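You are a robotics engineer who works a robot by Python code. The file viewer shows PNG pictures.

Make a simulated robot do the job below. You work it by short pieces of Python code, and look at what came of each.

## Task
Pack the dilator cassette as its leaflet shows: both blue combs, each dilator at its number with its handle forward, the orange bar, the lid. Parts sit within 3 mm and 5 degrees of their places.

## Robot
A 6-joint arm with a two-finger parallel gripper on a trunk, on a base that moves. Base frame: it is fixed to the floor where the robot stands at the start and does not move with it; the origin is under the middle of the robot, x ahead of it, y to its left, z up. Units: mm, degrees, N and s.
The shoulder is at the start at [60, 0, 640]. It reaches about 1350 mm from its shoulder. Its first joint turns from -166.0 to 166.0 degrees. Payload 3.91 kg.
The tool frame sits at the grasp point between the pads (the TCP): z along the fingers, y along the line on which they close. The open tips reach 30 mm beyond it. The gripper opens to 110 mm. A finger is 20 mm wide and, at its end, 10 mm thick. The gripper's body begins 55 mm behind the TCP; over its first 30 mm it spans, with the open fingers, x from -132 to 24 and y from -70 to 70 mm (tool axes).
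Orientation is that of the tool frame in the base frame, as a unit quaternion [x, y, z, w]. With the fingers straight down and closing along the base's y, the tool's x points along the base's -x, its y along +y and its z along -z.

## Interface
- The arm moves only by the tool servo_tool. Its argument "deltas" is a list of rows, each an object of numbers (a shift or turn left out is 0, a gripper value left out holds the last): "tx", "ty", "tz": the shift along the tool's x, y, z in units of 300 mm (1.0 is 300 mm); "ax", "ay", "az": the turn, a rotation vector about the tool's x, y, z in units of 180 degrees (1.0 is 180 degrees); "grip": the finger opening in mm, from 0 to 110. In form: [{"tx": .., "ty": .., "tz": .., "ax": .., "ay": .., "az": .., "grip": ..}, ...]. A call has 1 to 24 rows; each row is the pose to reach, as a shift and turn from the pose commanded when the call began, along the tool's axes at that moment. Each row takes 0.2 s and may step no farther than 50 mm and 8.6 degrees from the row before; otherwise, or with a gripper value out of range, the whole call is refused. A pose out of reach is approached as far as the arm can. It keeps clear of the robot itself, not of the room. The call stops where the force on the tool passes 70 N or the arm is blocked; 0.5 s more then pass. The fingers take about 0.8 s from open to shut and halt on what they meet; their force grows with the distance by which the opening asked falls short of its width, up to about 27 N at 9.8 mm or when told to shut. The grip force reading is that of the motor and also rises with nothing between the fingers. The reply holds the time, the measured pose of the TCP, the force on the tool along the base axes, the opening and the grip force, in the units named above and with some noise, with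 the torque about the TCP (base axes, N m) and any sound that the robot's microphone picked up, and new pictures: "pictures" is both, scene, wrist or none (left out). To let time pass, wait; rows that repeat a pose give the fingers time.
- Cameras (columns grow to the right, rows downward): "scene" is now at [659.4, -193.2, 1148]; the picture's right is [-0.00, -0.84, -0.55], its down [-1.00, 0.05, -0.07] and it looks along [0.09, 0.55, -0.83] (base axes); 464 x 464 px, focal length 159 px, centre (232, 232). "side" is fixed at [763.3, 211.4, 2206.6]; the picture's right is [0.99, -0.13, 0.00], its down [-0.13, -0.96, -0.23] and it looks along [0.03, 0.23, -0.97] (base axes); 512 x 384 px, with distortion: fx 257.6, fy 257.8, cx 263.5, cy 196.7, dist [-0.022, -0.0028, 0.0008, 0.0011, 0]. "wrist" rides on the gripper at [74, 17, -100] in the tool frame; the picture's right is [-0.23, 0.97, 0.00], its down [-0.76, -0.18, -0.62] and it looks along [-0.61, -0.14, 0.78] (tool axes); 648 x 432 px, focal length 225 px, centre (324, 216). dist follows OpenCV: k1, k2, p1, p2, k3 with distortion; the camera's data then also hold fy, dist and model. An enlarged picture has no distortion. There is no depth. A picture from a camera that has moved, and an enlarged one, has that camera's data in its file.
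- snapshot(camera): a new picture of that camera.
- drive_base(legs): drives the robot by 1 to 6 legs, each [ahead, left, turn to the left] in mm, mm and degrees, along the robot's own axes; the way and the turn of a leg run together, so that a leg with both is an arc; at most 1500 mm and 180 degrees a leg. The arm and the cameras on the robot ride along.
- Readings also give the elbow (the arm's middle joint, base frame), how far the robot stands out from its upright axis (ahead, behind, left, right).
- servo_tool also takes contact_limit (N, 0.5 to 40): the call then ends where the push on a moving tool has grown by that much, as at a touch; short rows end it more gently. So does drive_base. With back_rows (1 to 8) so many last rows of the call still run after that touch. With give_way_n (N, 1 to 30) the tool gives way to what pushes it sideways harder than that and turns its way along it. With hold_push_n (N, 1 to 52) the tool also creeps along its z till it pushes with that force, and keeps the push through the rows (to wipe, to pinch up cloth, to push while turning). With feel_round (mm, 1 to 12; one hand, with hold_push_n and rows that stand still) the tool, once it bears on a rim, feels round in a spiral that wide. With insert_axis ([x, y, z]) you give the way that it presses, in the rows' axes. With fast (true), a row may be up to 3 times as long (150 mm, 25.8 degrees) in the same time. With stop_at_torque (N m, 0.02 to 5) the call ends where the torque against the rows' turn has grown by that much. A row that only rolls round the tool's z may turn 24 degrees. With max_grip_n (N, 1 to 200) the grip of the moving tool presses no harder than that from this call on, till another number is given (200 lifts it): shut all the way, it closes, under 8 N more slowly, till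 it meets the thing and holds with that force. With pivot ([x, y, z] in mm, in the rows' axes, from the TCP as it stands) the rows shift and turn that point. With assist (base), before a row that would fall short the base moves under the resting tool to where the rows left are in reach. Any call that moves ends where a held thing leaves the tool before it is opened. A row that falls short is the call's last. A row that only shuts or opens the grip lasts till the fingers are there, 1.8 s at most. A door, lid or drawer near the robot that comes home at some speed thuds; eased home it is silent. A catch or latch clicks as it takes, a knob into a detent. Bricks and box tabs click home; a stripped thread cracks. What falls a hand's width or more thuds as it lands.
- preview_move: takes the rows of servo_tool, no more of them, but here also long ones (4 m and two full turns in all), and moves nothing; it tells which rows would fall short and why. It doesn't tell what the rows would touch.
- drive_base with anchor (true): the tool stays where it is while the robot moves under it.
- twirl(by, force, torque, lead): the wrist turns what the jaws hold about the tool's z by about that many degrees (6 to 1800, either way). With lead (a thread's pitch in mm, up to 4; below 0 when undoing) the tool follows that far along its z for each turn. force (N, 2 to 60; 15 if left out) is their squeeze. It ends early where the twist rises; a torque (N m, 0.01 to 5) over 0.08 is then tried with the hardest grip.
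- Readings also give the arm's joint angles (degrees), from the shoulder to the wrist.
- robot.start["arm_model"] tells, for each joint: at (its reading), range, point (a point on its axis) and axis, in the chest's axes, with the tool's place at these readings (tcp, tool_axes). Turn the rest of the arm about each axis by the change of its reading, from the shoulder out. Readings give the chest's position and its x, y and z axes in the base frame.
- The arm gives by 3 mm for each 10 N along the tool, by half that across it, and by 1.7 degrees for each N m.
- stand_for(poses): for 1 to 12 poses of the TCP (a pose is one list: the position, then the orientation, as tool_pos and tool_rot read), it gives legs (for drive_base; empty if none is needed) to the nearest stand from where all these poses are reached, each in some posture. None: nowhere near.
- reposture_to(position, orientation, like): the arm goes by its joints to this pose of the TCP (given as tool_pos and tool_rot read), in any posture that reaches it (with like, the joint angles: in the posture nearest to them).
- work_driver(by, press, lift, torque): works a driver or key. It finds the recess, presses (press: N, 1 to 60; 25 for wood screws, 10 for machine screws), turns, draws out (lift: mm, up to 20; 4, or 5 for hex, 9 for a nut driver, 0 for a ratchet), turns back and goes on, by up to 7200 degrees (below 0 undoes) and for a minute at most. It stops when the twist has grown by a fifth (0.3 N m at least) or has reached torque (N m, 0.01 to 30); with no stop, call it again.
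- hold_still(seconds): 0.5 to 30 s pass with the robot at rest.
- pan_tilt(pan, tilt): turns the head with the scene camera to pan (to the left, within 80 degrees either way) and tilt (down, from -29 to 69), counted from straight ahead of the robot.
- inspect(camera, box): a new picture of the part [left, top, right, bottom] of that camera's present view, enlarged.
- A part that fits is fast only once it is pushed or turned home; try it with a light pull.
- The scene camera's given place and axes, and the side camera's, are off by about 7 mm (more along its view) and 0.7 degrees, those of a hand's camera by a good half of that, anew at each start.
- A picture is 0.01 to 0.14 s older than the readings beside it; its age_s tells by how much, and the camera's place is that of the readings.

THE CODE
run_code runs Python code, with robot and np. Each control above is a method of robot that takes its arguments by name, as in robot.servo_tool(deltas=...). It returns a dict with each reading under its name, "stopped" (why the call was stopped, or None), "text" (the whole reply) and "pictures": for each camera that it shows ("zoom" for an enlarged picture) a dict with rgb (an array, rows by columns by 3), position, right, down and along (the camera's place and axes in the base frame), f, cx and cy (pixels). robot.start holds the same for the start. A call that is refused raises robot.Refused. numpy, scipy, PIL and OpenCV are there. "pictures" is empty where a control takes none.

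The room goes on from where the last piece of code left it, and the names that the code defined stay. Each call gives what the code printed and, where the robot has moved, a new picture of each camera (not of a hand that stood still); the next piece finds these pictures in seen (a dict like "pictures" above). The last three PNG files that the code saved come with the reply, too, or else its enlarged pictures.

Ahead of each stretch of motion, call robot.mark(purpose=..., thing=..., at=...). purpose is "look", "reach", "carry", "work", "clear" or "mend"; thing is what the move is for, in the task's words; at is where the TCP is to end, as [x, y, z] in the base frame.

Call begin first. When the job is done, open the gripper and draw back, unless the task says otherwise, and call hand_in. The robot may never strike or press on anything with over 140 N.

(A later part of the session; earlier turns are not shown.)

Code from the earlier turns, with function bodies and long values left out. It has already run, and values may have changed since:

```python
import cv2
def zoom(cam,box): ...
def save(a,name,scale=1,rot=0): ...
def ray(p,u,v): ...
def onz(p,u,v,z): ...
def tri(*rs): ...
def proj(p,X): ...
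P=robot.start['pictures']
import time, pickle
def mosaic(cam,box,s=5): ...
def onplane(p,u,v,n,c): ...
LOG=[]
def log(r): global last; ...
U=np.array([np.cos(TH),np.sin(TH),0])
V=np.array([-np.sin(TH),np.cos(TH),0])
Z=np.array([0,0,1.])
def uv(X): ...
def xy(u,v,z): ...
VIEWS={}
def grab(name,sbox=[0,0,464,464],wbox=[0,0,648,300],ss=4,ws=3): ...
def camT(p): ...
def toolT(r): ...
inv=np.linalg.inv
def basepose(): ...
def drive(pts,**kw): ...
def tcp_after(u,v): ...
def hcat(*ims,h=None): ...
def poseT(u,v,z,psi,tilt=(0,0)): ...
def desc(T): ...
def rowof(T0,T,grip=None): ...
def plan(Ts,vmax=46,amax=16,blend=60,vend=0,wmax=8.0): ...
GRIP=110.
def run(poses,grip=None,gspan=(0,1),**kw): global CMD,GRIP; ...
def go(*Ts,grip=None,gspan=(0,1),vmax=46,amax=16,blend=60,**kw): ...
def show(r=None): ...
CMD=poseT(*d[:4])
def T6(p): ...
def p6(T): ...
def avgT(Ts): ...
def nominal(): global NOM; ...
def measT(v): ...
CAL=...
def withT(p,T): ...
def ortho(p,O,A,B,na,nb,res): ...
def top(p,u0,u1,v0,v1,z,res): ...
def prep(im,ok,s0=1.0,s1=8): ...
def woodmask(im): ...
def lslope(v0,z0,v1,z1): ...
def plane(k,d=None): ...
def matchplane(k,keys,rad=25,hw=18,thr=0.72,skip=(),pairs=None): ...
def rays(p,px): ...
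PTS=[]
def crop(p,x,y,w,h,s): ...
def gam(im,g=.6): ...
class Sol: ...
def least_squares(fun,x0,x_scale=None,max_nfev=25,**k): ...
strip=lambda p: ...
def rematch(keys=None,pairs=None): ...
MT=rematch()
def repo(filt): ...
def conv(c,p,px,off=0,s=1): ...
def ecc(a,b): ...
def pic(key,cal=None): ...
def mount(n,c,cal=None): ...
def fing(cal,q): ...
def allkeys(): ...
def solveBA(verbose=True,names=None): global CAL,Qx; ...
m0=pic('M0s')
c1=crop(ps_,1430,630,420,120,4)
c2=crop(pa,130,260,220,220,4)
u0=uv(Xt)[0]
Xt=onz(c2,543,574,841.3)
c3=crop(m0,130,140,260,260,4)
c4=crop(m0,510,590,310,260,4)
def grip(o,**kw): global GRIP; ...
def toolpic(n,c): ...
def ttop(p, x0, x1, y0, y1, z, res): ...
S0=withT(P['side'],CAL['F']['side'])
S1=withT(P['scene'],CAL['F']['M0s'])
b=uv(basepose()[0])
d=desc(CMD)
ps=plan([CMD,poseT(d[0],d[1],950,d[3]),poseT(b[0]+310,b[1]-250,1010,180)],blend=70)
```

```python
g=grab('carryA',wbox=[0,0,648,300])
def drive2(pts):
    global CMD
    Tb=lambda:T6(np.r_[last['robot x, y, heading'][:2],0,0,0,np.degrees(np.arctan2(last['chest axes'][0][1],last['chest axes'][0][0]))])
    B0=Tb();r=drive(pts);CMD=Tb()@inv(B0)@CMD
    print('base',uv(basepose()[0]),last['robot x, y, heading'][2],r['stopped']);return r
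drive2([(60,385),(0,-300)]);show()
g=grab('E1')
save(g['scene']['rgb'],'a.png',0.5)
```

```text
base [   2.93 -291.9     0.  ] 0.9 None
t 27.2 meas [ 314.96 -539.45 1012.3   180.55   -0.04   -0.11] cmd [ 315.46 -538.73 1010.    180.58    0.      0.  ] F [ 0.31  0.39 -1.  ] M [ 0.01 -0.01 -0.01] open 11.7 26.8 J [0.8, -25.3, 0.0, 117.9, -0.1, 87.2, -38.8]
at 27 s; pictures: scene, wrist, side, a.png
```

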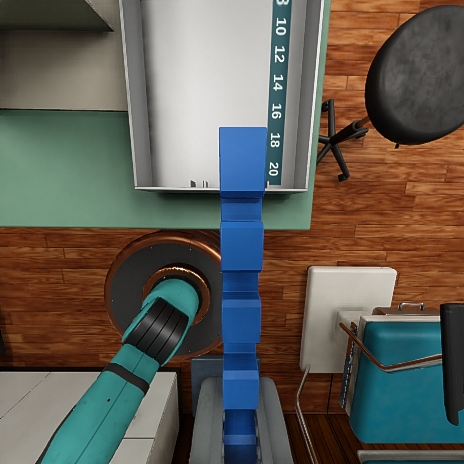

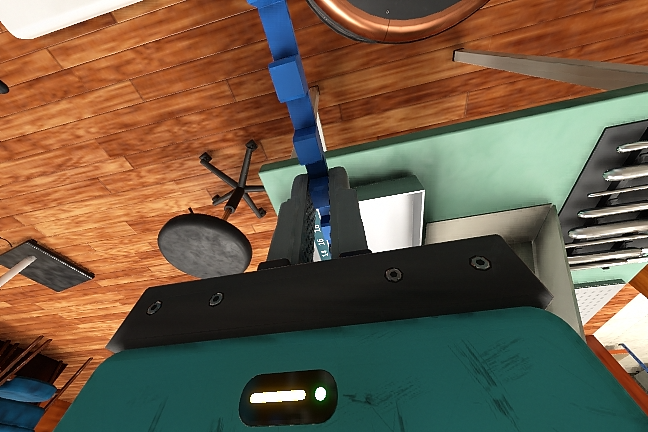

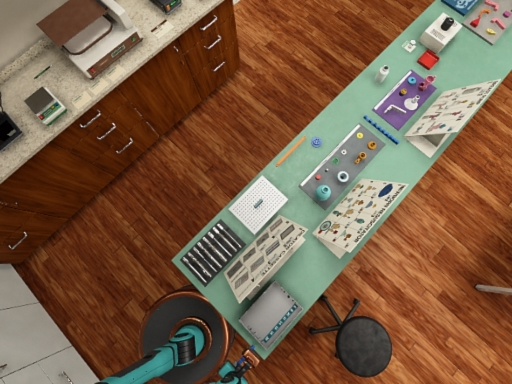

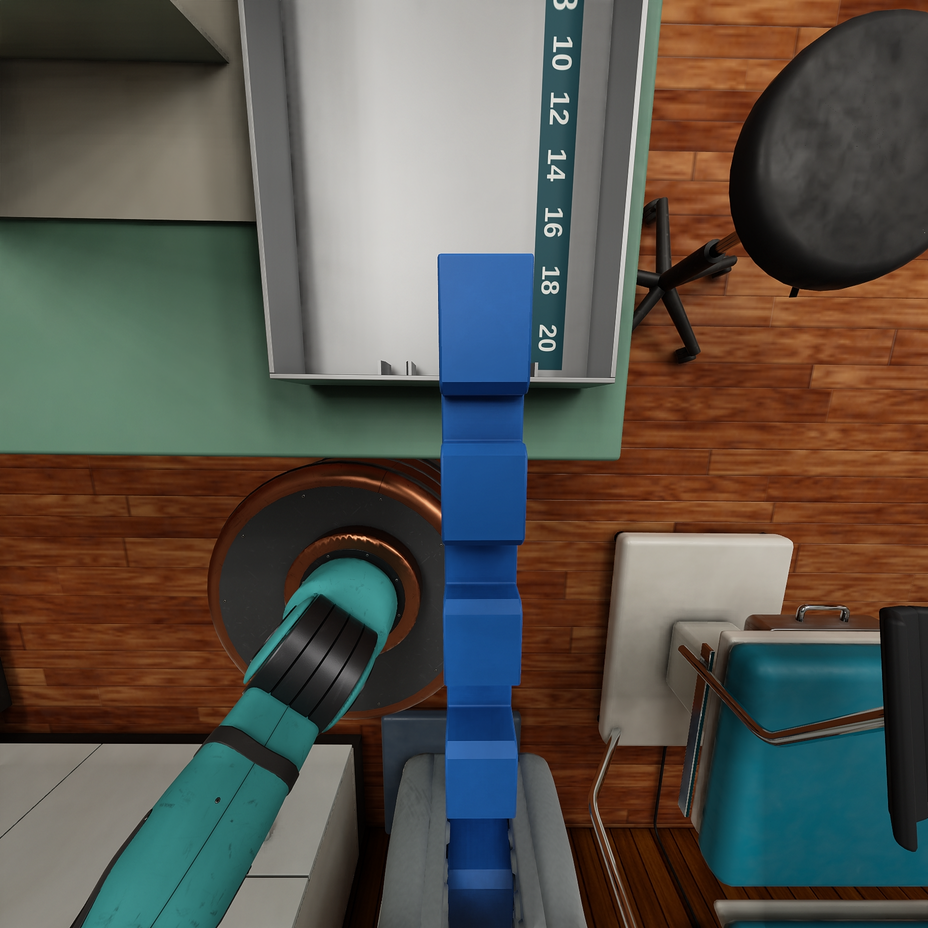

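```python
for n in('atA','gripA','carryA','E1'): CAL['D'][n]=CAL['D']['hoverA'].copy()
new=lambda ns:(lambda a,b:any(k.split('/')[0] in ns for k in(a,b)))
t0=time.time()
MT+=rematch([k for k in allkeys() if not k.startswith(('atA','gripA'))],new(['carryA','E1']))
rep=solveBA();print(time.time()-t0)
m0=pic('M0s');c3=crop(m0,130,140,260,260,4);c4=crop(m0,510,590,310,260,4)
zf=uv(plane('cas')[0])[2]-0.3
for px in[(838,243),(815,274),(722,381),(701,411),(338,846),(318,876),(241,966),(222,994)]: print(uv(onz(c3,*px,zf)))
ur=uv(onz(c3,722,381,zf))[0]
for px in[(750,140),(734,160),(738,190),(637,302),(620,299),(605,318)]: print('rib',uv(onplane(c3,*px,U,ur)))
for px in[(354,39),(963,526),(397,960),(40,443)]: print('rim',uv(onz(m0,*px,862)))
print('pins',uv(onz(c3,317,470,859)),uv(onz(c4,525,546,859)))
for px in[(1078,104),(892,250),(232,780),(60,908)]: print(uv(onz(c4,*px,841)))
```

```text
cost 469.99743859477394 6548
scene [-1.81  3.07 -3.23  0.56  0.2  -0.1 ] +- [0.09 0.09 0.18 0.04 0.03 0.04]
wrist [ 1.66  0.1   0.66  0.   -0.08  0.02] +- [0.1  0.15 0.16 0.04 0.03 0.04]
start [-0.19  0.35 -0.22  0.02  0.04  0.03] +- [0.43 0.43 0.34 0.03 0.03 0.03]
corner [ 0.12 -0.43 -0.33  0.01 -0.    0.02] +- [0.35 0.36 0.31 0.03 0.03 0.03]
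aisle1 [-0.15  0.16  0.12  0.04  0.   -0.01] +- [0.32 0.33 0.3  0.03 0.03 0.03]
hoverA [ 0.19 -0.67  0.47  0.01 -0.02 -0.02] +- [0.49 0.49 0.36 0.03 0.03 0.03]
atA [-0.  0. -0.  0.  0. -0.] +- [0.7  0.7  0.7  0.08 0.08 0.08]
gripA [-0.  0.  0. -0.  0. -0.] +- [0.7  0.7  0.7  0.08 0.08 0.08]
carryA [ 0.17 -0.17  0.19 -0.02  0.02 -0.09] +- [0.37 0.38 0.31 0.03 0.03 0.03]
E1 [-0.13 -0.05  0.01  0.01 -0.03 -0.  ] +- [0.49 0.49 0.41 0.03 0.04 0.03]
side [-0.03  2.57  2.13 -0.24 -0.28 -0.12] +- [0.47 0.46 0.69 0.02 0.02 0.03]
M0s [-1.41  3.1  -4.62  0.55  0.22 -0.09] +- [0.38 0.41 0.42 0.02 0.02 0.03]
D hoverA [ 0.44  1.57 -0.01 -0.01  0.01  0.01] +- [0.15 0.06 0.1  0.01 0.01 0.01]
D atA [ 0.  0. -0. -0.  0.  0.] +- [1.   1.   1.   0.07 0.07 0.07]
D gripA [ 0.  0. -0. -0.  0.  0.] +- [1.   1.   1.   0.07 0.07 0.07]
D carryA [ 0.55  1.58 -0.04 -0.01 -0.01  0.02] +- [0.08 0.11 0.08 0.01 0.01 0.01]
D E1 [ 0.15  1.48  0.27 -0.01 -0.01  0.02] +- [0.43 0.42 0.33 0.02 0.02 0.01]
{'floor': np.float64(-0.68), 'leaf1': np.float64(811.95), 'leaf2': np.float64(812.38), 'lid': np.float64(832.2), 'mat': np.float64(826.11), 'cas': np.float64(827.07)}
q [0.02 2.7  0.36 0.   0.   0.  ] Xs [-89.64   1.84 -32.59] Xw [  74.12   18.86 -100.11]
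9.856473922729492
[ 666.97 -580.78  826.77]
[ 666.71 -577.29  826.77]
[ 667.16 -564.19  826.77]
[ 666.79 -560.8   826.77]
[ 667.14 -504.67  826.77]
[ 666.64 -500.99  826.77]
[ 666.91 -488.38  826.77]
[ 666.47 -484.82  826.77]
rib [ 667.16 -580.96  845.73]
rib [ 667.16 -578.74  845.71]
rib [ 667.16 -577.23  842.65]
rib [ 667.16 -563.75  843.78]
rib [ 667.16 -562.85  845.91]
rib [ 667.16 -560.68  845.87]
rim [ 679.03 -620.36  862.  ]
rim [ 421.92 -620.56  862.  ]
rim [ 422.23 -428.79  862.  ]
rim [ 679.23 -428.96  862.  ]
pins [ 671.7  -532.47  859.  ] [ 432.36 -532.3   859.  ]
[ 435.12 -579.04  841.  ]
[ 435.19 -563.53  841.  ]
[ 434.75 -502.19  841.  ]
[ 435.23 -485.07  841.  ]
at 27 s; pictures: none, as the robot has not moved
```

```python
robot.mark(purpose='carry',thing='blue comb',at=list(xy(567,-570.7,860)))
go(poseT(566.9,-570.7,945,180),poseT(566.9,-570.7,901,180),blend=60);show()
g=grab('overA',wbox=[0,0,648,300],ss=4,ws=4)
CAL['D']['overA']=CAL['D']['carryA'].copy()
print(desc(measT(g)))
save(g['scene']['rgb'][:1000,300:1600],'a.png')
save(np.concatenate([top(pic(k),410,690,-625,-420,827,.3) for k in('overA/scene','overA/wrist')],1),'b.png')
save(zoom('side',[180,250,340,370])['rgb'],'c.png',2)
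```

```text
t 29.9 meas [ 568.02 -569.63  902.5   180.05    0.22   -0.08] cmd [ 566.9 -570.7  901.   180.     0.     0. ] F [-0.02  0.14 -1.  ] M [-0.01 -0.    0.01] open 11.7 27.5 J [-12.6, -1.4, 0.0, 109.2, -0.1, 71.8, -24.8]  
[ 568.52 -569.52  903.04  180.02    0.18   -0.05]
at 30 s; pictures: scene, wrist, side, a.png, b.png, c.png
```

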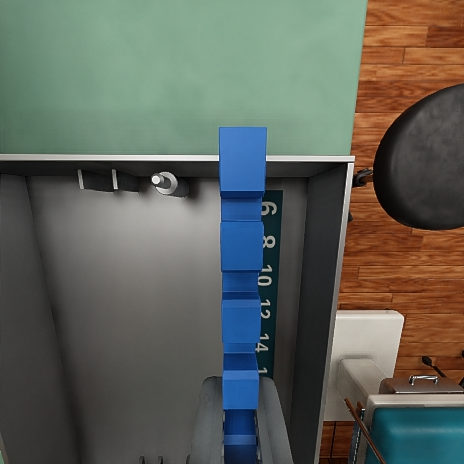

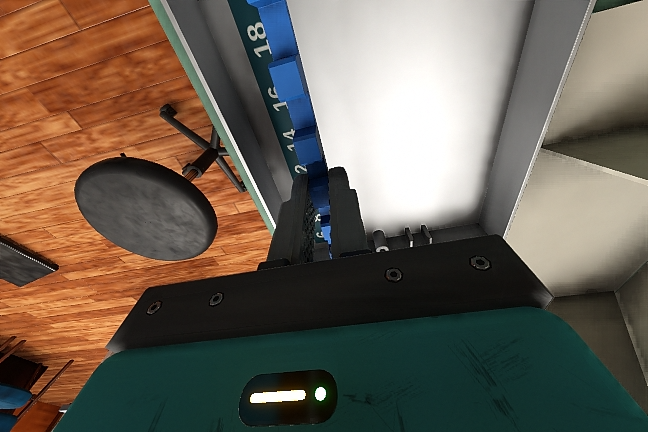

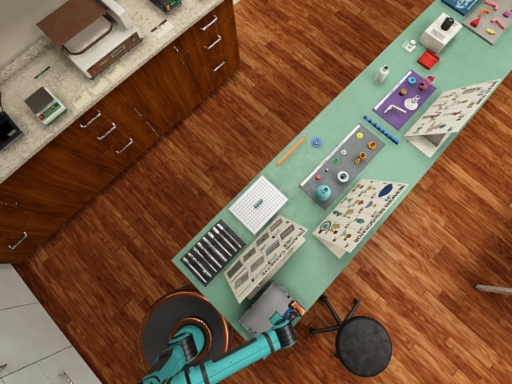

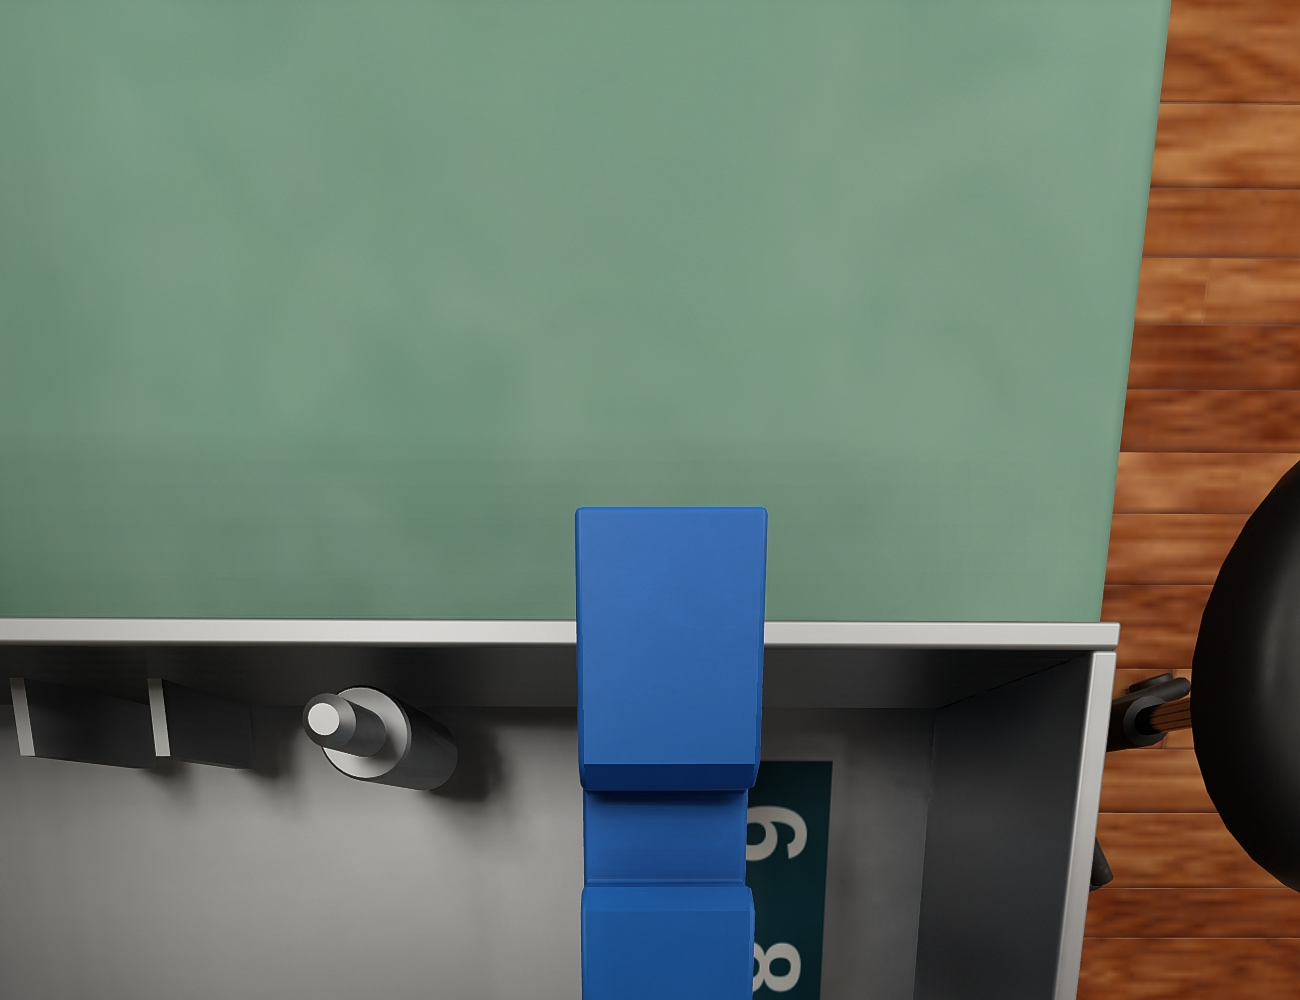

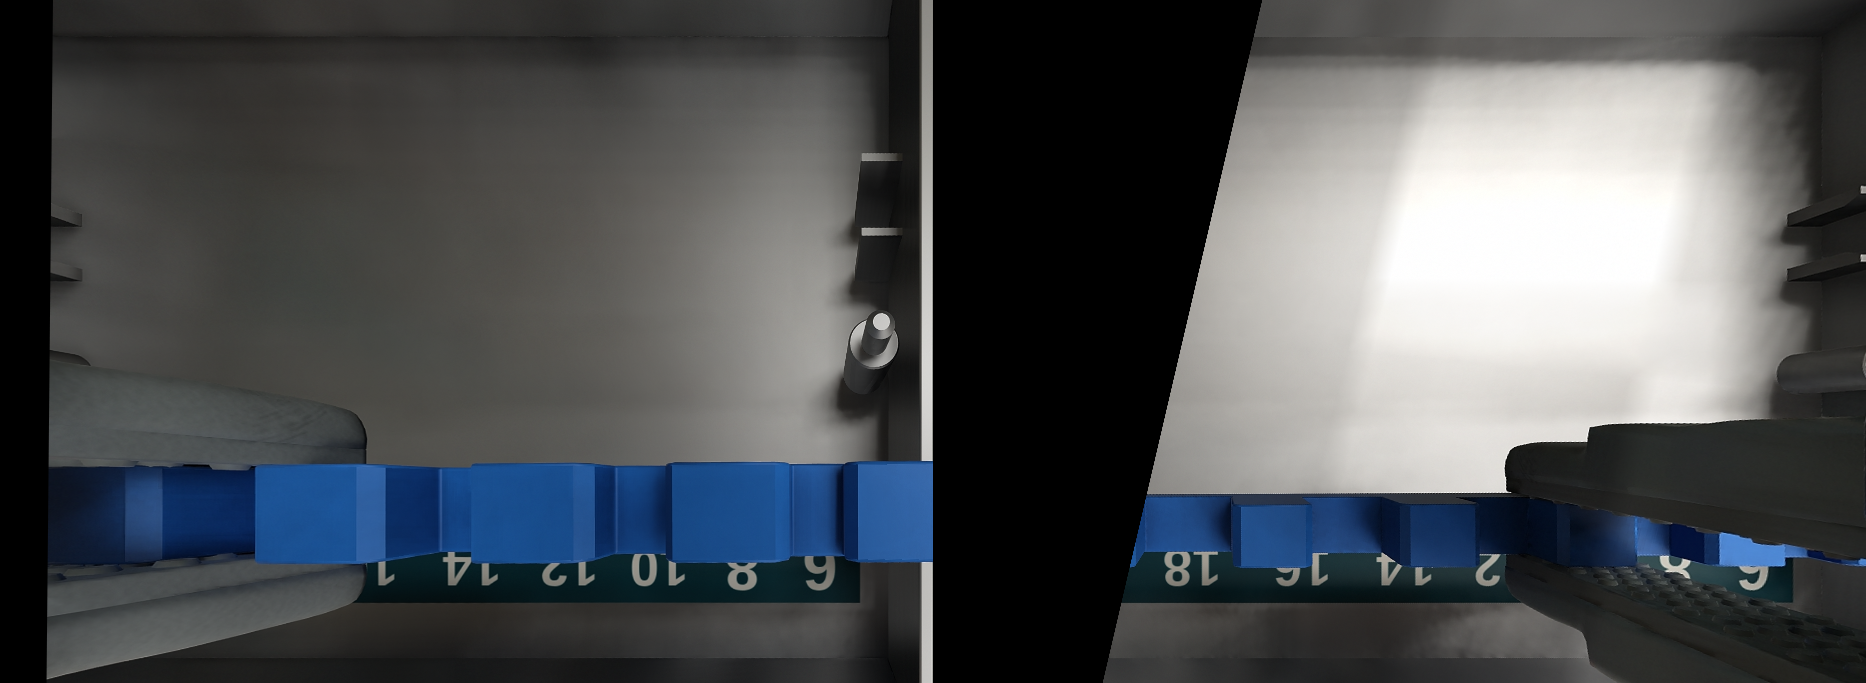

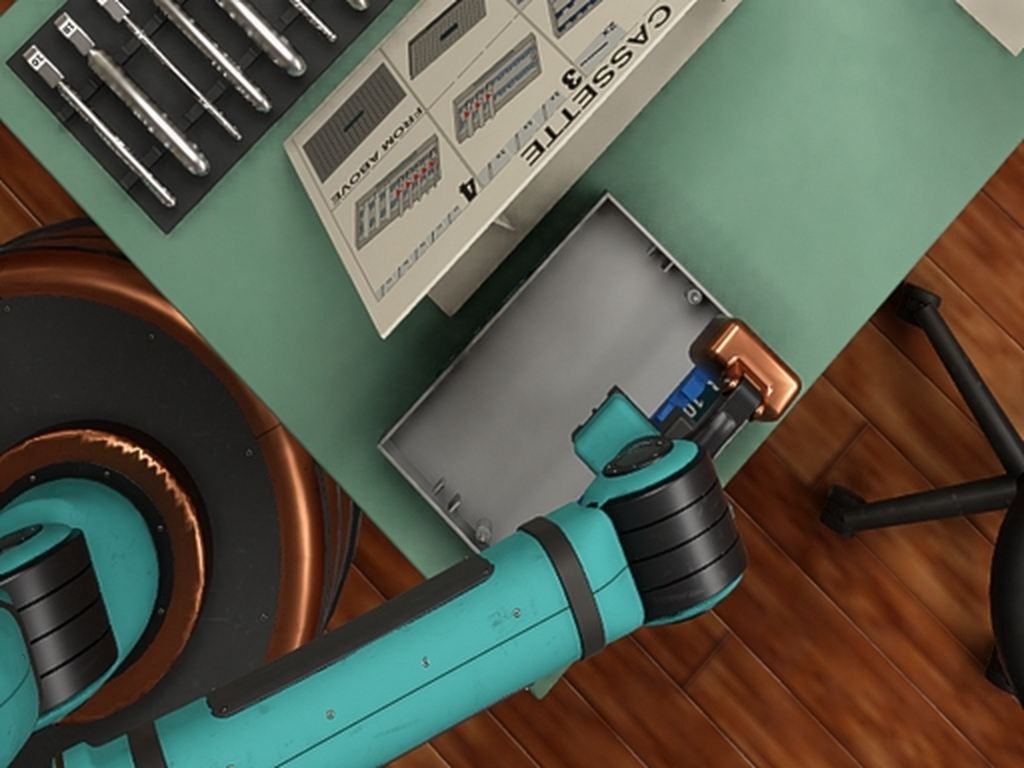

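```python
from scipy.ndimage import map_coordinates,gaussian_filter1d
def edgepts(p,A,B,n=30,rad=2.0,pol=0,minc=6,ref=None):
    """edge points near the projected segment A-B (world); rad in mm; pol>0: brighter on the side of ref"""
    if 'g' not in p: p['g']=cv2.cvtColor(p['rgb'],cv2.COLOR_RGB2GRAY).astype(np.float32)
    G=p['g'];h,w=G.shape;out=[];t=(B-A)/np.linalg.norm(B-A)
    for s in np.linspace(0,1,n):
        X=A+s*(B-A)
        if (X-p['position'])@p['along']<10: continue
        c=proj(p,X);tt=proj(p,X+t*.5)-c;tt/=np.linalg.norm(tt);nn=np.array([-tt[1],tt[0]])
        k=(proj(p,X+ref*.5)-c)@nn*2
        if k<0: nn=-nn;k=-k
        R=max(rad*k,3)
        if not(R+5<c[0]<w-R-5 and R+5<c[1]<h-R-5): continue
        ds=np.arange(-R,R+.01,.25);pp=c+ds[:,None,None]*nn+np.arange(-4,5)[None,:,None]*tt
        prof=map_coordinates(G,[pp[...,1]-.5,pp[...,0]-.5],order=1).mean(1)
        gr=gaussian_filter1d(prof,3,order=1)*4;gr=gr*pol if pol else abs(gr)
        i=gr.argmax()
        if gr[i]<minc or i<2 or i>len(gr)-3: continue
        dd=.5*(gr[i-1]-gr[i+1])/(gr[i-1]+gr[i+1]-2*gr[i])
        out.append(c+(ds[i]+dd*.25)*nn)
    return np.array(out).reshape(-1,2)
def onzs(p,px,z):
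    d=rays(p,px);return uv(p['position']+d*((z-p['position'][2])/d[:,2])[:,None])
ps_,pw_=pic('overA/scene'),pic('overA/wrist')
c5=crop(pw_,1470,880,280,150,5);save(gam(c5['rgb'],.8),'a.png')
c6=crop(ps_,510,1790,200,66,7);save(gam(c6['rgb'],.6),'b.png')
MT+=matchplane('floor',[k for k in allkeys() if not k.startswith(('atA','gripA'))],rad=5,pairs=new(['overA']))
for k in('overA/scene','overA/wrist','M0s','start/scene','E1/scene','side'):
    p=pic(k)
    for nm,A,B,ref,ax in[('far',(676.7,-612),(676.7,-437),U,0),('near',(424.5,-612),(424.5,-437),-U,0),('front',(430,-431.4),(670,-431.4),V,1),('rear',(430,-618),(670,-618),-V,1)]:
        o=[]
        for off,pol in((0,1),(2.5,-1)):
            e=edgepts(p,xy(*A,862)+ref*off,xy(*B,862)+ref*off,ref=ref,pol=pol,rad=2.5)
            if len(e)>5:
                q=onzs(p,e,862);m=abs(q[:,ax]-np.median(q[:,ax]))<.5;q=q[m];f=np.polyfit(q[:,1-ax],q[:,ax],1)
                o.append('%.2f (%.2f deg n%d)'%(np.median(q[:,ax]),np.degrees(f[0])*(1 if ax else -1),len(q)))
            else: o.append('-')
        print(k,nm,o)
```

```text
overA/scene far ['677.20 (-0.01 deg n21)', '679.41 (-0.03 deg n21)']
overA/scene near ['-', '-']
overA/scene front ['-', '-']
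overA/scene rear ['-618.04 (0.05 deg n21)', '-620.69 (0.02 deg n12)']
overA/wrist far ['-', '-']
overA/wrist near ['-', '-']
overA/wrist front ['-430.75 (-0.01 deg n19)', '-430.01 (0.03 deg n12)']
overA/wrist rear ['-617.93 (0.04 deg n17)', '-620.42 (0.04 deg n17)']
M0s far ['677.46 (-0.03 deg n30)', '679.86 (-0.06 deg n30)']
M0s near ['424.28 (-0.02 deg n30)', '422.04 (-0.04 deg n30)']
M0s front ['-431.21 (-0.07 deg n30)', '-428.50 (-0.02 deg n30)']
M0s rear ['-618.00 (-0.02 deg n30)', '-620.58 (-0.03 deg n30)']
start/scene far ['677.69 (-0.06 deg n28)', '680.08 (-0.07 deg n27)']
start/scene near ['424.33 (-0.03 deg n30)', '422.13 (-0.05 deg n30)']
start/scene front ['-431.24 (-0.06 deg n30)', '-428.55 (-0.11 deg n30)']
start/scene rear ['-617.98 (-0.01 deg n29)', '-620.58 (-0.02 deg n29)']
E1/scene far ['-', '-']
E1/scene near ['424.30 (-0.01 deg n22)', '422.02 (-0.09 deg n25)']
E1/scene front ['-431.17 (-0.06 deg n20)', '-428.54 (-0.05 deg n20)']
E1/scene rear ['-618.12 (-0.05 deg n20)', '-620.60 (-0.05 deg n20)']
side far ['676.90 (-0.01 deg n30)', '679.55 (0.02 deg n30)']
side near ['424.70 (-0.03 deg n30)', '421.70 (0.03 deg n30)']
side front ['-431.26 (-0.04 deg n30)', '-428.72 (-0.03 deg n30)']
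side rear ['-617.98 (-0.02 deg n30)', '-620.61 (-0.04 deg n30)']
at 30 s; pictures: a.png, b.png
```

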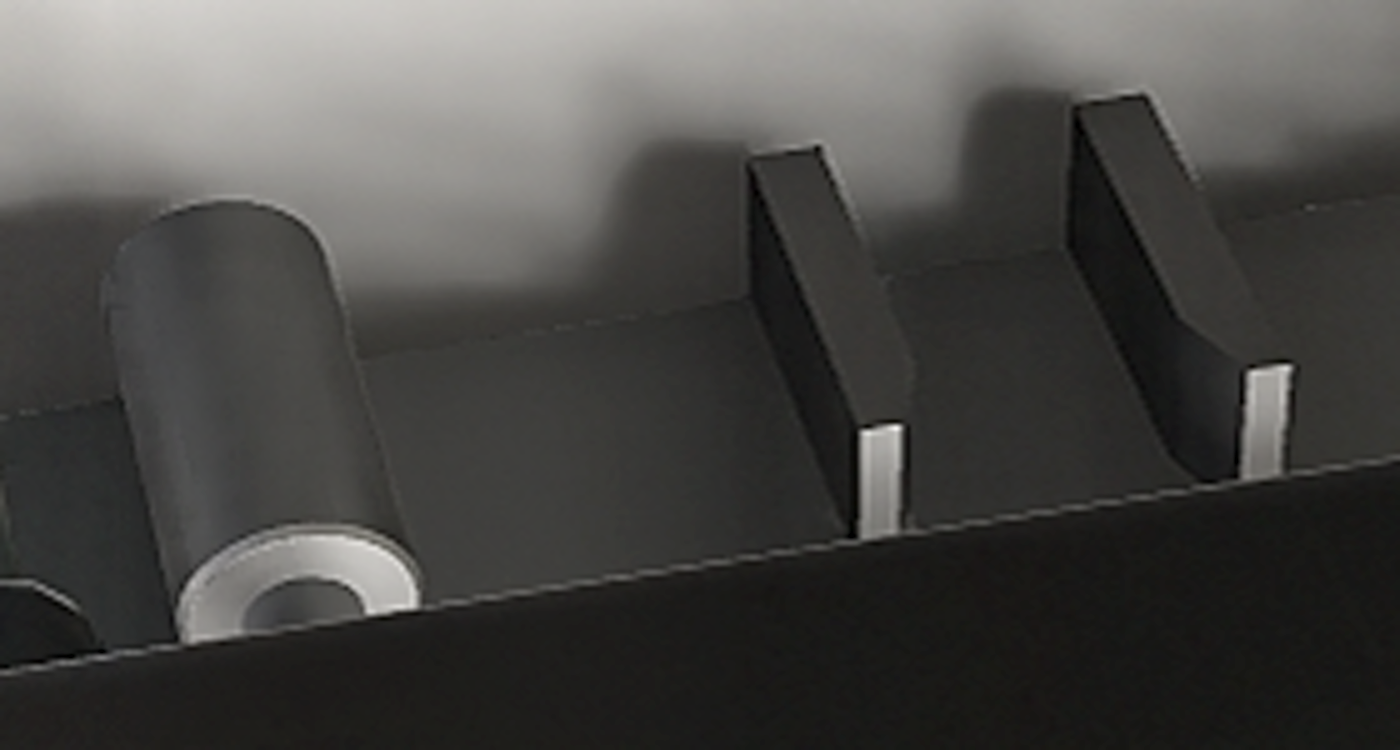

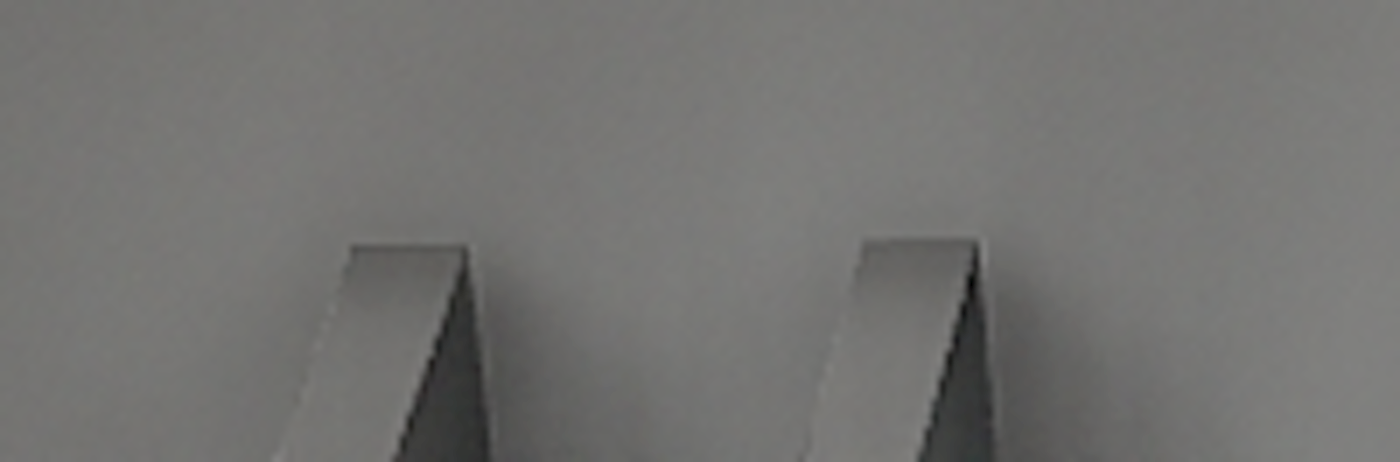

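```python
o3=np.array([300,0.])
PTS+=[{'overA/scene':o3+(20,755),'overA/wrist':conv(c5,pw_,(1293,363)),'M0s':conv(c3,m0,(107,936))},
      {'overA/scene':o3+(171,756),'overA/wrist':conv(c5,pw_,(859,428)),'M0s':conv(c3,m0,(236,777))}]
rep=solveBA(False);repo(['pt','overA'])
print(desc(CAL['T']['overA']),p6(CAL['D']['overA']))
ps_,pw_,m0=pic('overA/scene'),pic('overA/wrist'),pic('M0s')
c5=crop(pw_,1470,880,280,150,5);c6=crop(ps_,510,1790,200,66,7);c3=crop(m0,130,140,260,260,4);c4=crop(m0,510,590,310,260,4)
for px in[(747,157),(823,145),(1072,104),(1149,92)]: print('foot w',uv(onplane(c5,*px,U,667)))
for px in[(352,246),(469,245),(864,240),(978,239)]: print('foot s',uv(onplane(c6,*px,U,434.4)))
print('pin',uv(tri(ray(ps_,623,719),ray(c3,317,470))[0]))
print('corner',uv(tri(ray(ps_,1420,623),ray(m0,354,39))[0]))
for z in(891,892,893):
    a,b=uv(onz(ps_,875,508,z)),uv(onz(ps_,1068,508,z));print(a,b,a[1]-b[1],(a+b)/2)
print('wall',uv(onz(ps_,870,645.5,862.4)),uv(onz(ps_,870,620,862.4)),'floor edge',uv(onz(ps_,870,706,826.5)))
for px in[(734,160),(620,299)]: print('rib',uv(onplane(c3,*px,U,667)))
for px in[(1078,104),(1099,83),(879,258)]: print('rib',uv(onz(c4,*px,846)))
save(np.concatenate([top(pic(k),420,690,-590,-550,891.7,.2) for k in('overA/scene','overA/wrist')],0),'a.png')
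```

```text
floor side hoverA/scene 50 [-0.03 -0.25] [0.4  0.69]
floor side hoverA/wrist 33 [0.09 0.16] [0.2  0.44]
floor corner/scene hoverA/scene 26 [-0.1  -0.14] [0.3  0.61]
floor corner/wrist hoverA/scene 8 [ 0.03 -1.15] [0.15 1.48]
floor corner/wrist hoverA/wrist 14 [0.06 0.3 ] [0.26 0.34]
floor aisle1/scene hoverA/scene 47 [0.07 0.1 ] [0.19 0.51]
floor aisle1/scene hoverA/wrist 20 [-0.15 -0.18] [0.32 0.25]
floor aisle1/wrist hoverA/wrist 21 [0.07 0.01] [0.37 0.46]
floor hoverA/scene hoverA/wrist 29 [-0.02 -0.14] [0.31 0.69]
mat side hoverA/scene 8 [-0.08 -0.1 ] [0.06 0.02]
mat aisle1/scene hoverA/scene 8 [0.03 0.04] [0.06 0.02]
floor hoverA/scene carryA/scene 61 [-0.05 -0.  ] [0.3  0.65]
floor hoverA/scene carryA/wrist 39 [ 0.05 -0.11] [0.3 0.8]
floor hoverA/wrist carryA/scene 26 [0.06 0.01] [0.29 0.56]
floor hoverA/wrist carryA/wrist 29 [-0.05  0.08] [0.27 0.59]
floor side overA/scene 9 [0.08 0.02] [0.18 0.68]
floor start/scene overA/scene 10 [0.11 0.02] [0.24 0.62]
floor start/scene overA/wrist 11 [ 0.18 -0.06] [0.42 0.62]
floor start/wrist overA/scene 9 [-0.08  0.35] [0.12 0.62]
floor start/wrist overA/wrist 16 [-0.    0.02] [0.37 0.63]
floor E1/scene overA/scene 10 [-0.01  0.08] [0.11 0.97]
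floor E1/scene overA/wrist 17 [ 0.02 -0.16] [0.48 0.53]
floor E1/wrist overA/scene 8 [-0.24 -0.14] [0.1  0.65]
floor E1/wrist overA/wrist 14 [-0.03  0.01] [0.34 0.71]
floor overA/scene overA/wrist 11 [ 0.   -0.26] [0.52 0.71]
pt [1703.42  -59.31  841.29] [ 0.23  0.02  0.12 -0.01]
pt [1703.66  -71.2   841.34] [-0.32 -0.02 -0.16  0.03]
pt [1656.23 -185.13  826.07] [-0.02  0.   -0.01  0.01]
pt [1656.29 -198.9   826.55] [ 0.19 -0.    0.07 -0.06]
pt [1606.12 -236.34  836.71] [ 0.12  0.02  0.04 -0.04]
pt [ 666.43 -484.13  846.66] [-0.13 -0.22  0.73 -0.18  0.27 -0.31]
pt [ 666.3  -504.73  846.72] [ 0.24  0.14 -0.46  0.22 -0.18  0.29]
[ 568.66 -569.51  902.8   179.98    0.19   -0.1 ] [ 0.97  1.04 -0.72 -0.04 -0.02  0.01]
foot w [ 667.   -504.41  826.15]
foot w [ 667.   -500.54  826.19]
foot w [ 667.   -487.97  826.17]
foot w [ 667.   -484.14  826.21]
foot s [ 434.4  -484.8   827.39]
foot s [ 434.4  -488.55  827.39]
foot s [ 434.4  -501.22  827.35]
foot s [ 434.4  -504.88  827.35]
pin [ 668.84 -532.76  862.05]
corner [ 678.82 -620.52  862.73]
[ 677.64 -563.4   891.  ] [ 677.7  -576.05  891.  ] 12.648381658990274 [ 677.67 -569.72  891.  ]
[ 677.19 -563.47  892.  ] [ 677.25 -575.84  892.  ] 12.369988341505405 [ 677.22 -569.66  892.  ]
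[ 676.74 -563.54  893.  ] [ 676.8  -575.63  893.  ] 12.091595024020648 [ 676.77 -569.59  893.  ]
wall [ 676.65 -560.65  862.4 ] [ 679.29 -560.68  862.4 ] floor edge [ 676.59 -557.62  826.5 ]
rib [ 667.   -578.72  845.96]
rib [ 667.   -562.84  846.16]
rib [ 434.44 -578.75  846.  ]
rib [ 434.67 -580.65  846.  ]
rib [ 434.63 -562.5   846.  ]
at 30 s; pictures: a.png
```

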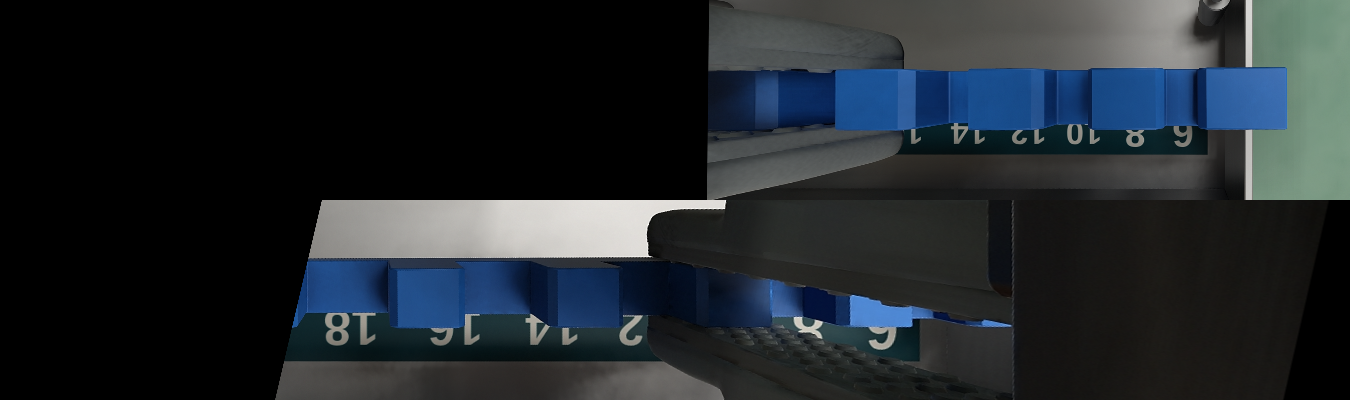

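```python
TILT=(-0.12,0.5)
ps=[poseT(565.8,-571.85,z,180.03,TILT) for z in(898,894,889,884,880)]
run(ps,contact_limit=4);show()
g=grab('inA',wbox=[0,0,648,300],ss=4,ws=4)
CAL['D']['inA']=CAL['D']['overA'].copy()
def rim(k,z=862.4,rad=2.0):
    p=pic(k) if isinstance(k,str) else k
    for nm,A,B,ref,ax in[('far',(676.7,-612),(676.7,-437),U,0),('near',(424.5,-612),(424.5,-437),-U,0),('front',(430,-431.2),(670,-431.2),V,1),('rear',(430,-618),(670,-618),-V,1)]:
        o=[]
        for off,pol in((0,1),(2.5,-1)):
            e=edgepts(p,xy(*A,z)+ref*off,xy(*B,z)+ref*off,ref=ref,pol=pol,rad=rad)
            if len(e)>5:
                q=onzs(p,e,z);m=abs(q[:,ax]-np.median(q[:,ax]))<.5;q=q[m]
                if len(q)>4:
                    f=np.polyfit(q[:,1-ax],q[:,ax],1);o.append('%.2f (%.2f deg n%d)'%(np.median(q[:,ax]),np.degrees(f[0])*(1 if ax else -1),len(q)))
        if o: print(nm,o)
print(desc(measT(g)));rim('inA/scene');rim('inA/wrist')
p=pic('inA/scene');zt=desc(measT(g))[2]-10.7
print('comb end',uv(onz(p,971.5,508,zt)))
save(g['scene']['rgb'][:1000,100:1800],'a.png')
```

```text
t 31.5 meas [ 566.84 -573.03  881.5   180.04   -0.4    -0.1 ] cmd [ 565.8  -571.85  880.    180.03   -0.5     0.12] F [ 0.5  -0.66 -0.8 ] M [ 0.01  0.02 -0.01] open 11.7 26.9 J [-12.3, -0.6, 0.0, 110.7, -0.3, 70.0, -25.0]  
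[ 567.23 -572.34  881.23  179.98   -0.4    -0.06]
far ['676.86 (-0.04 deg n16)', '679.05 (-0.05 deg n18)']
rear ['-618.66 (0.14 deg n15)', '-621.28 (-0.02 deg n11)']
front ['-431.09 (-0.07 deg n18)', '-430.31 (-0.01 deg n17)']
rear ['-617.45 (0.01 deg n16)', '-619.92 (0.01 deg n16)']
comb end [ 675.14 -572.4   870.53]
at 31 s; pictures: scene, wrist, side, a.png
```

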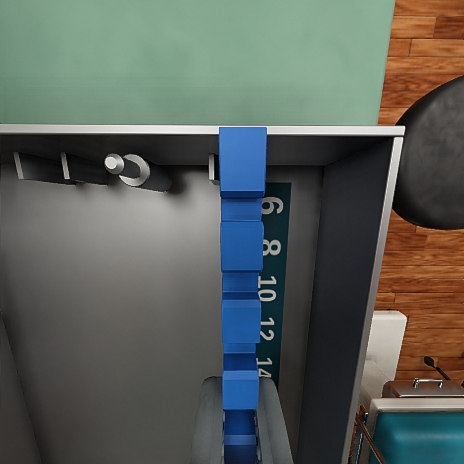

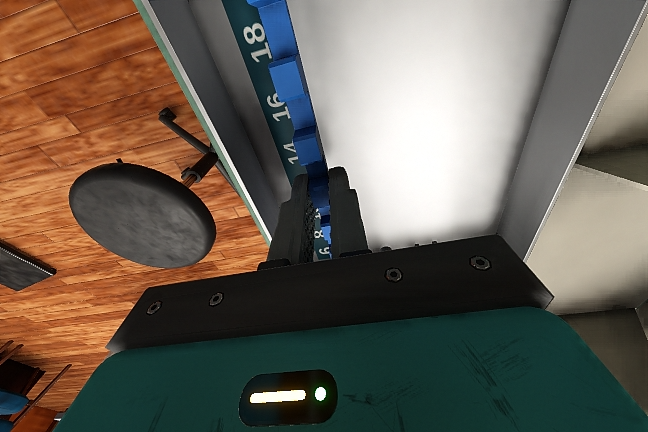

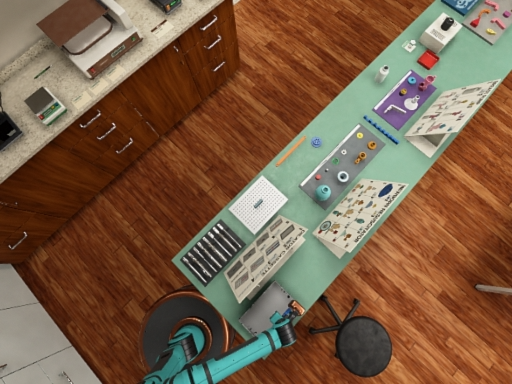

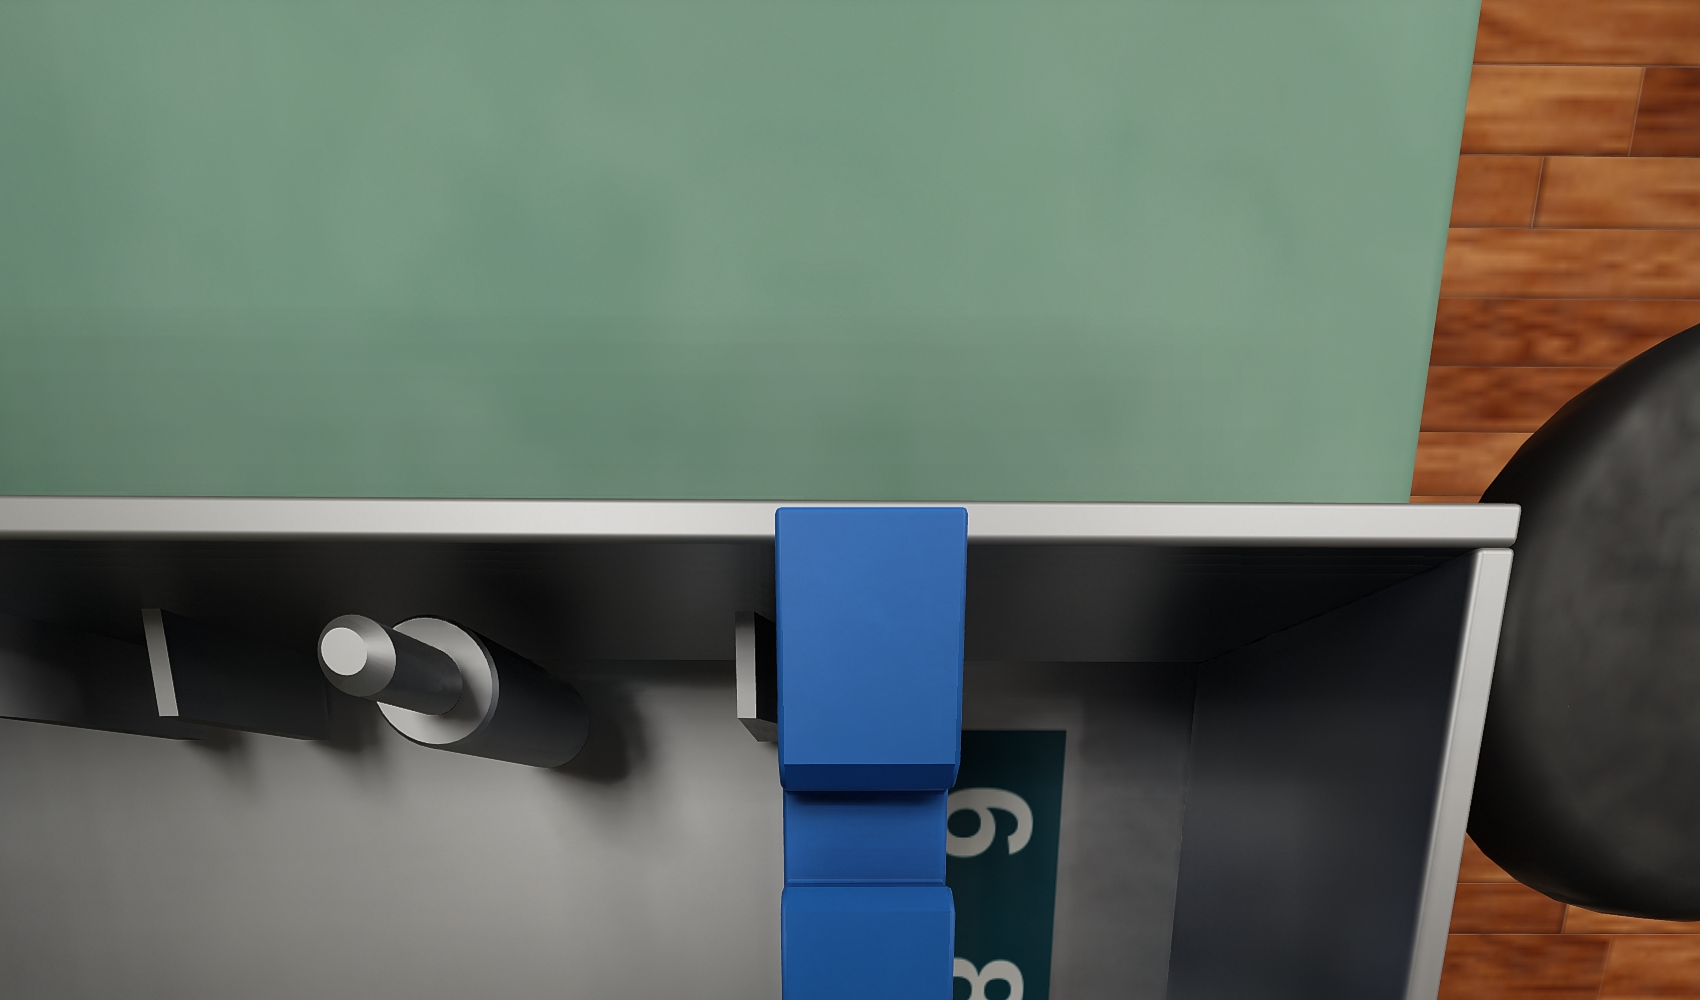

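```python
D180=CAL['D']['carryA'].copy()
for n in('atA','gripA','E1','overA','inA'): CAL['D'][n]=D180.copy()
def locate(n,obs,free=(0,1,2,5)):
    """fit the tool pose of view n to known points: obs = [(cam,pixel,uvz)]"""
    T0=measT(VIEWS[n]);sig=np.array([1,1,1,.07,.07,.1])
    def f(x):
        return np.concatenate([x/sig]+[(proj(withT(VIEWS[n][c],T0@T6(x)@mount(n,c)),xy(*X))-px)/2 for c,px,X in obs])
    s=least_squares(f,np.zeros(6),sig);CAL['T'][n]=T0@T6(s.x);print('located',desc(CAL['T'][n]),'res px',s.fun[6:]*2)
locate('inA',[('scene',(444,651),(668.84,-532.7,862.05)),('scene',(1621,505),(679.2,-620.6,862.4)),('scene',(278,715),(666.4,-504.7,846.6)),('scene',(855,717),(666.5,-562.7,846.6))])
p=pic('inA/scene');zt=desc(CAL['T']['inA'])[2]-10.7
a,b=uv(onz(p,875,508,zt)),uv(onz(p,1068,508,zt));print(a,b,(a+b)/2,uv(onz(p,855,717,846.6)),uv(onz(p,838,717,846.6)));rim('inA/scene');rim('inA/wrist')
```

```text
located [ 567.14 -572.83  881.37  180.     -0.4    -0.07] res px [-2.68  0.11 -0.46 -0.07  1.65  0.64  2.73 -0.64]
[ 675.13 -566.39  870.67] [ 675.18 -578.22  870.67] [ 675.15 -572.31  870.67] [ 666.44 -562.42  846.6 ] [ 666.43 -560.71  846.6 ]
far ['676.95 (-0.01 deg n16)', '679.12 (-0.02 deg n18)']
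rear ['-618.12 (0.15 deg n15)', '-620.72 (-0.01 deg n11)']
front ['-431.47 (-0.05 deg n18)', '-428.81 (-0.09 deg n18)']
rear ['-618.03 (0.03 deg n16)', '-620.50 (0.03 deg n16)']
at 31 s; pictures: none, as the robot has not moved
```

```python
run([poseT(565.9,-570.5,878.6,180.03,TILT)],contact_limit=4);show()
g=grab('inA2',sbox=[0,100,464,464],wbox=None,ss=4)
CAL['D']['inA2']=D180.copy()
print(desc(measT(g)));rim('inA2/scene')
p=pic('inA2/scene');zt=desc(measT(g))[2]-10.7
print('comb end',uv(onz(p,971.5,108,zt)))
def ribedge(p,v,ref,pol):
    e=edgepts(p,xy(668,v,846.6),xy(675,v,846.6),n=8,rad=2,pol=pol,ref=ref);return np.median(onzs(p,e,846.6)[:,1])
print('rib',ribedge(p,-562.6,V,1))
save(g['scene']['rgb'][:500,100:1800],'a.png',.6)
```

```text
t 32.1 meas [ 566.6  -570.93  880.1   180.04   -0.4    -0.1 ] cmd [ 565.9  -570.5   878.6   180.03   -0.5     0.12] F [-0.69 -0.22 -0.2 ] M [-0.04  0.01  0.02] open 11.7 27.0 J [-12.5, -0.7, 0.0, 110.9, -0.3, 69.9, -24.9]  
[ 566.92 -570.95  880.07  180.01   -0.39   -0.08]
far ['676.93 (0.00 deg n16)', '679.10 (-0.01 deg n18)']
rear ['-618.09 (0.10 deg n12)', '-620.73 (-0.01 deg n9)']
comb end [ 674.94 -570.41  869.37]
rib -562.2296030411399
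at 32 s; pictures: scene, wrist, side, a.png
```

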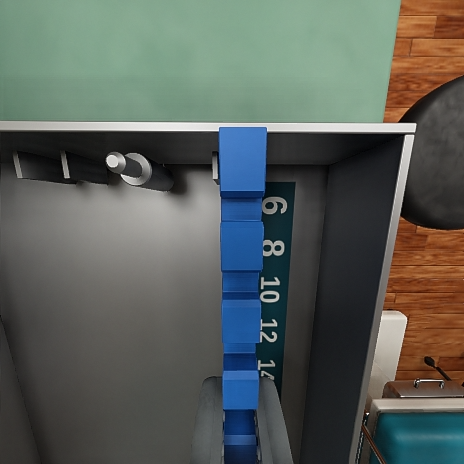

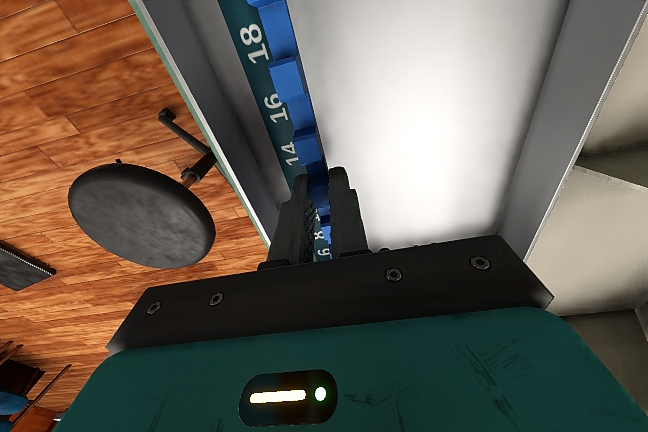

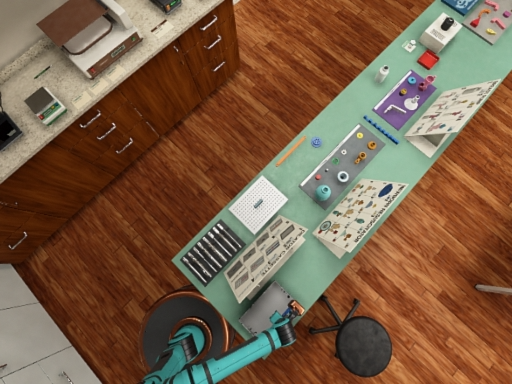

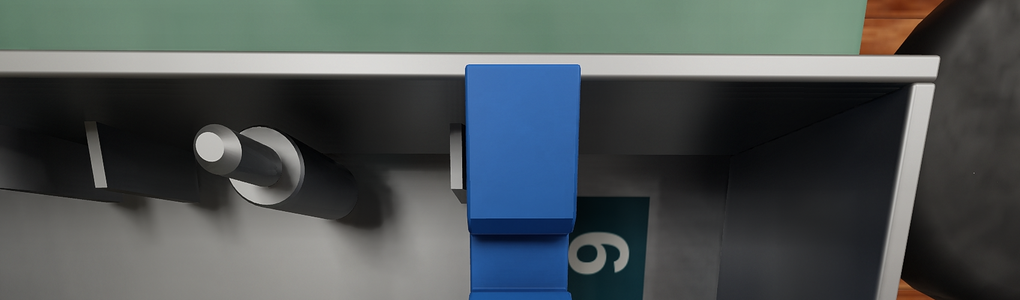

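```python
r=run([poseT(566.3,-570.55,z,180.03,TILT) for z in(876,872,867,862,859,857.5,856.5,855.5)],contact_limit=5);show();print(r['text'])
g=grab('setA',sbox=[0,0,464,464],wbox=[150,0,648,270],ss=3,ws=2)
CAL['D']['setA']=D180.copy()
print(desc(measT(g)));rim('setA/scene');rim('setA/wrist')
save(np.concatenate([ttop(toolpic(n,c),-130,130,-20,20,10.7,.2) for n in('carryA','setA') for c in('scene','wrist')],0),'a.png')
```

```text
STOPPED stopped in row 8: the force on the tool changed by as much as was asked; the commanded pose now lies on the row's line, as far along as the tool got
t 34.4 meas [ 567.29 -571.35  859.4   179.83   -0.29   -0.14] cmd [ 567.29 -571.35  859.4   180.03   -0.5     0.12] F [0.15 1.16 0.8 ] M [ 0.01 -0.13 -0.08] open 11.7 27.8 J [-12.5, -0.1, 0.0, 112.5, -0.2, 67.6, -24.9] stopped in row 8: the force on the tool changed by as much as was asked; the commanded pose now lies on the row's line, as far along as the tool got 
time: 34.4
tool_pos: [799.8, -92.6, 859.4]
tool_rot: [-0.329, 0.944, -0.002, -0.002]
wrist_force: [-0.6, 1.0, 0.8]
torque: [0.09, -0.1, -0.08]
opening: 11.7
grasp_force: 27.8
joint angles: [-12.5, -0.1, 0.0, 112.5, -0.2, 67.6, -24.9]
elbow: [287.7, -215.5, 1231.7]
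joints allow a turn about the tool's z of: [190.0, -140.0]
robot x, y, heading: [184.4, -226.2, 0.9]
stands out: [734.0, 305.0, 305.0, 305.0]
chest position: [246.3, -225.7, 638.7]
chest axes: [[0.9998, 0.0196, -0.0027], [-0.0196, 0.9998, -0.0005], [0.0027, 0.0005, 1.0]]
head pan, tilt: [0.0, 10.0]
stopped in row 8: the force on the tool changed by as much as was asked; the commanded pose now lies on the row's line, as far along as the tool got
[ 567.48 -570.56  859.42  179.87   -0.27   -0.04]
far ['677.03 (-0.01 deg n12)', '679.20 (-0.01 deg n11)']
front ['-431.29 (-0.16 deg n11)', '-430.39 (-0.05 deg n9)']
rear ['-617.40 (-0.07 deg n13)', '-619.98 (0.02 deg n12)']
at 34 s; pictures: scene, wrist, side, a.png
```

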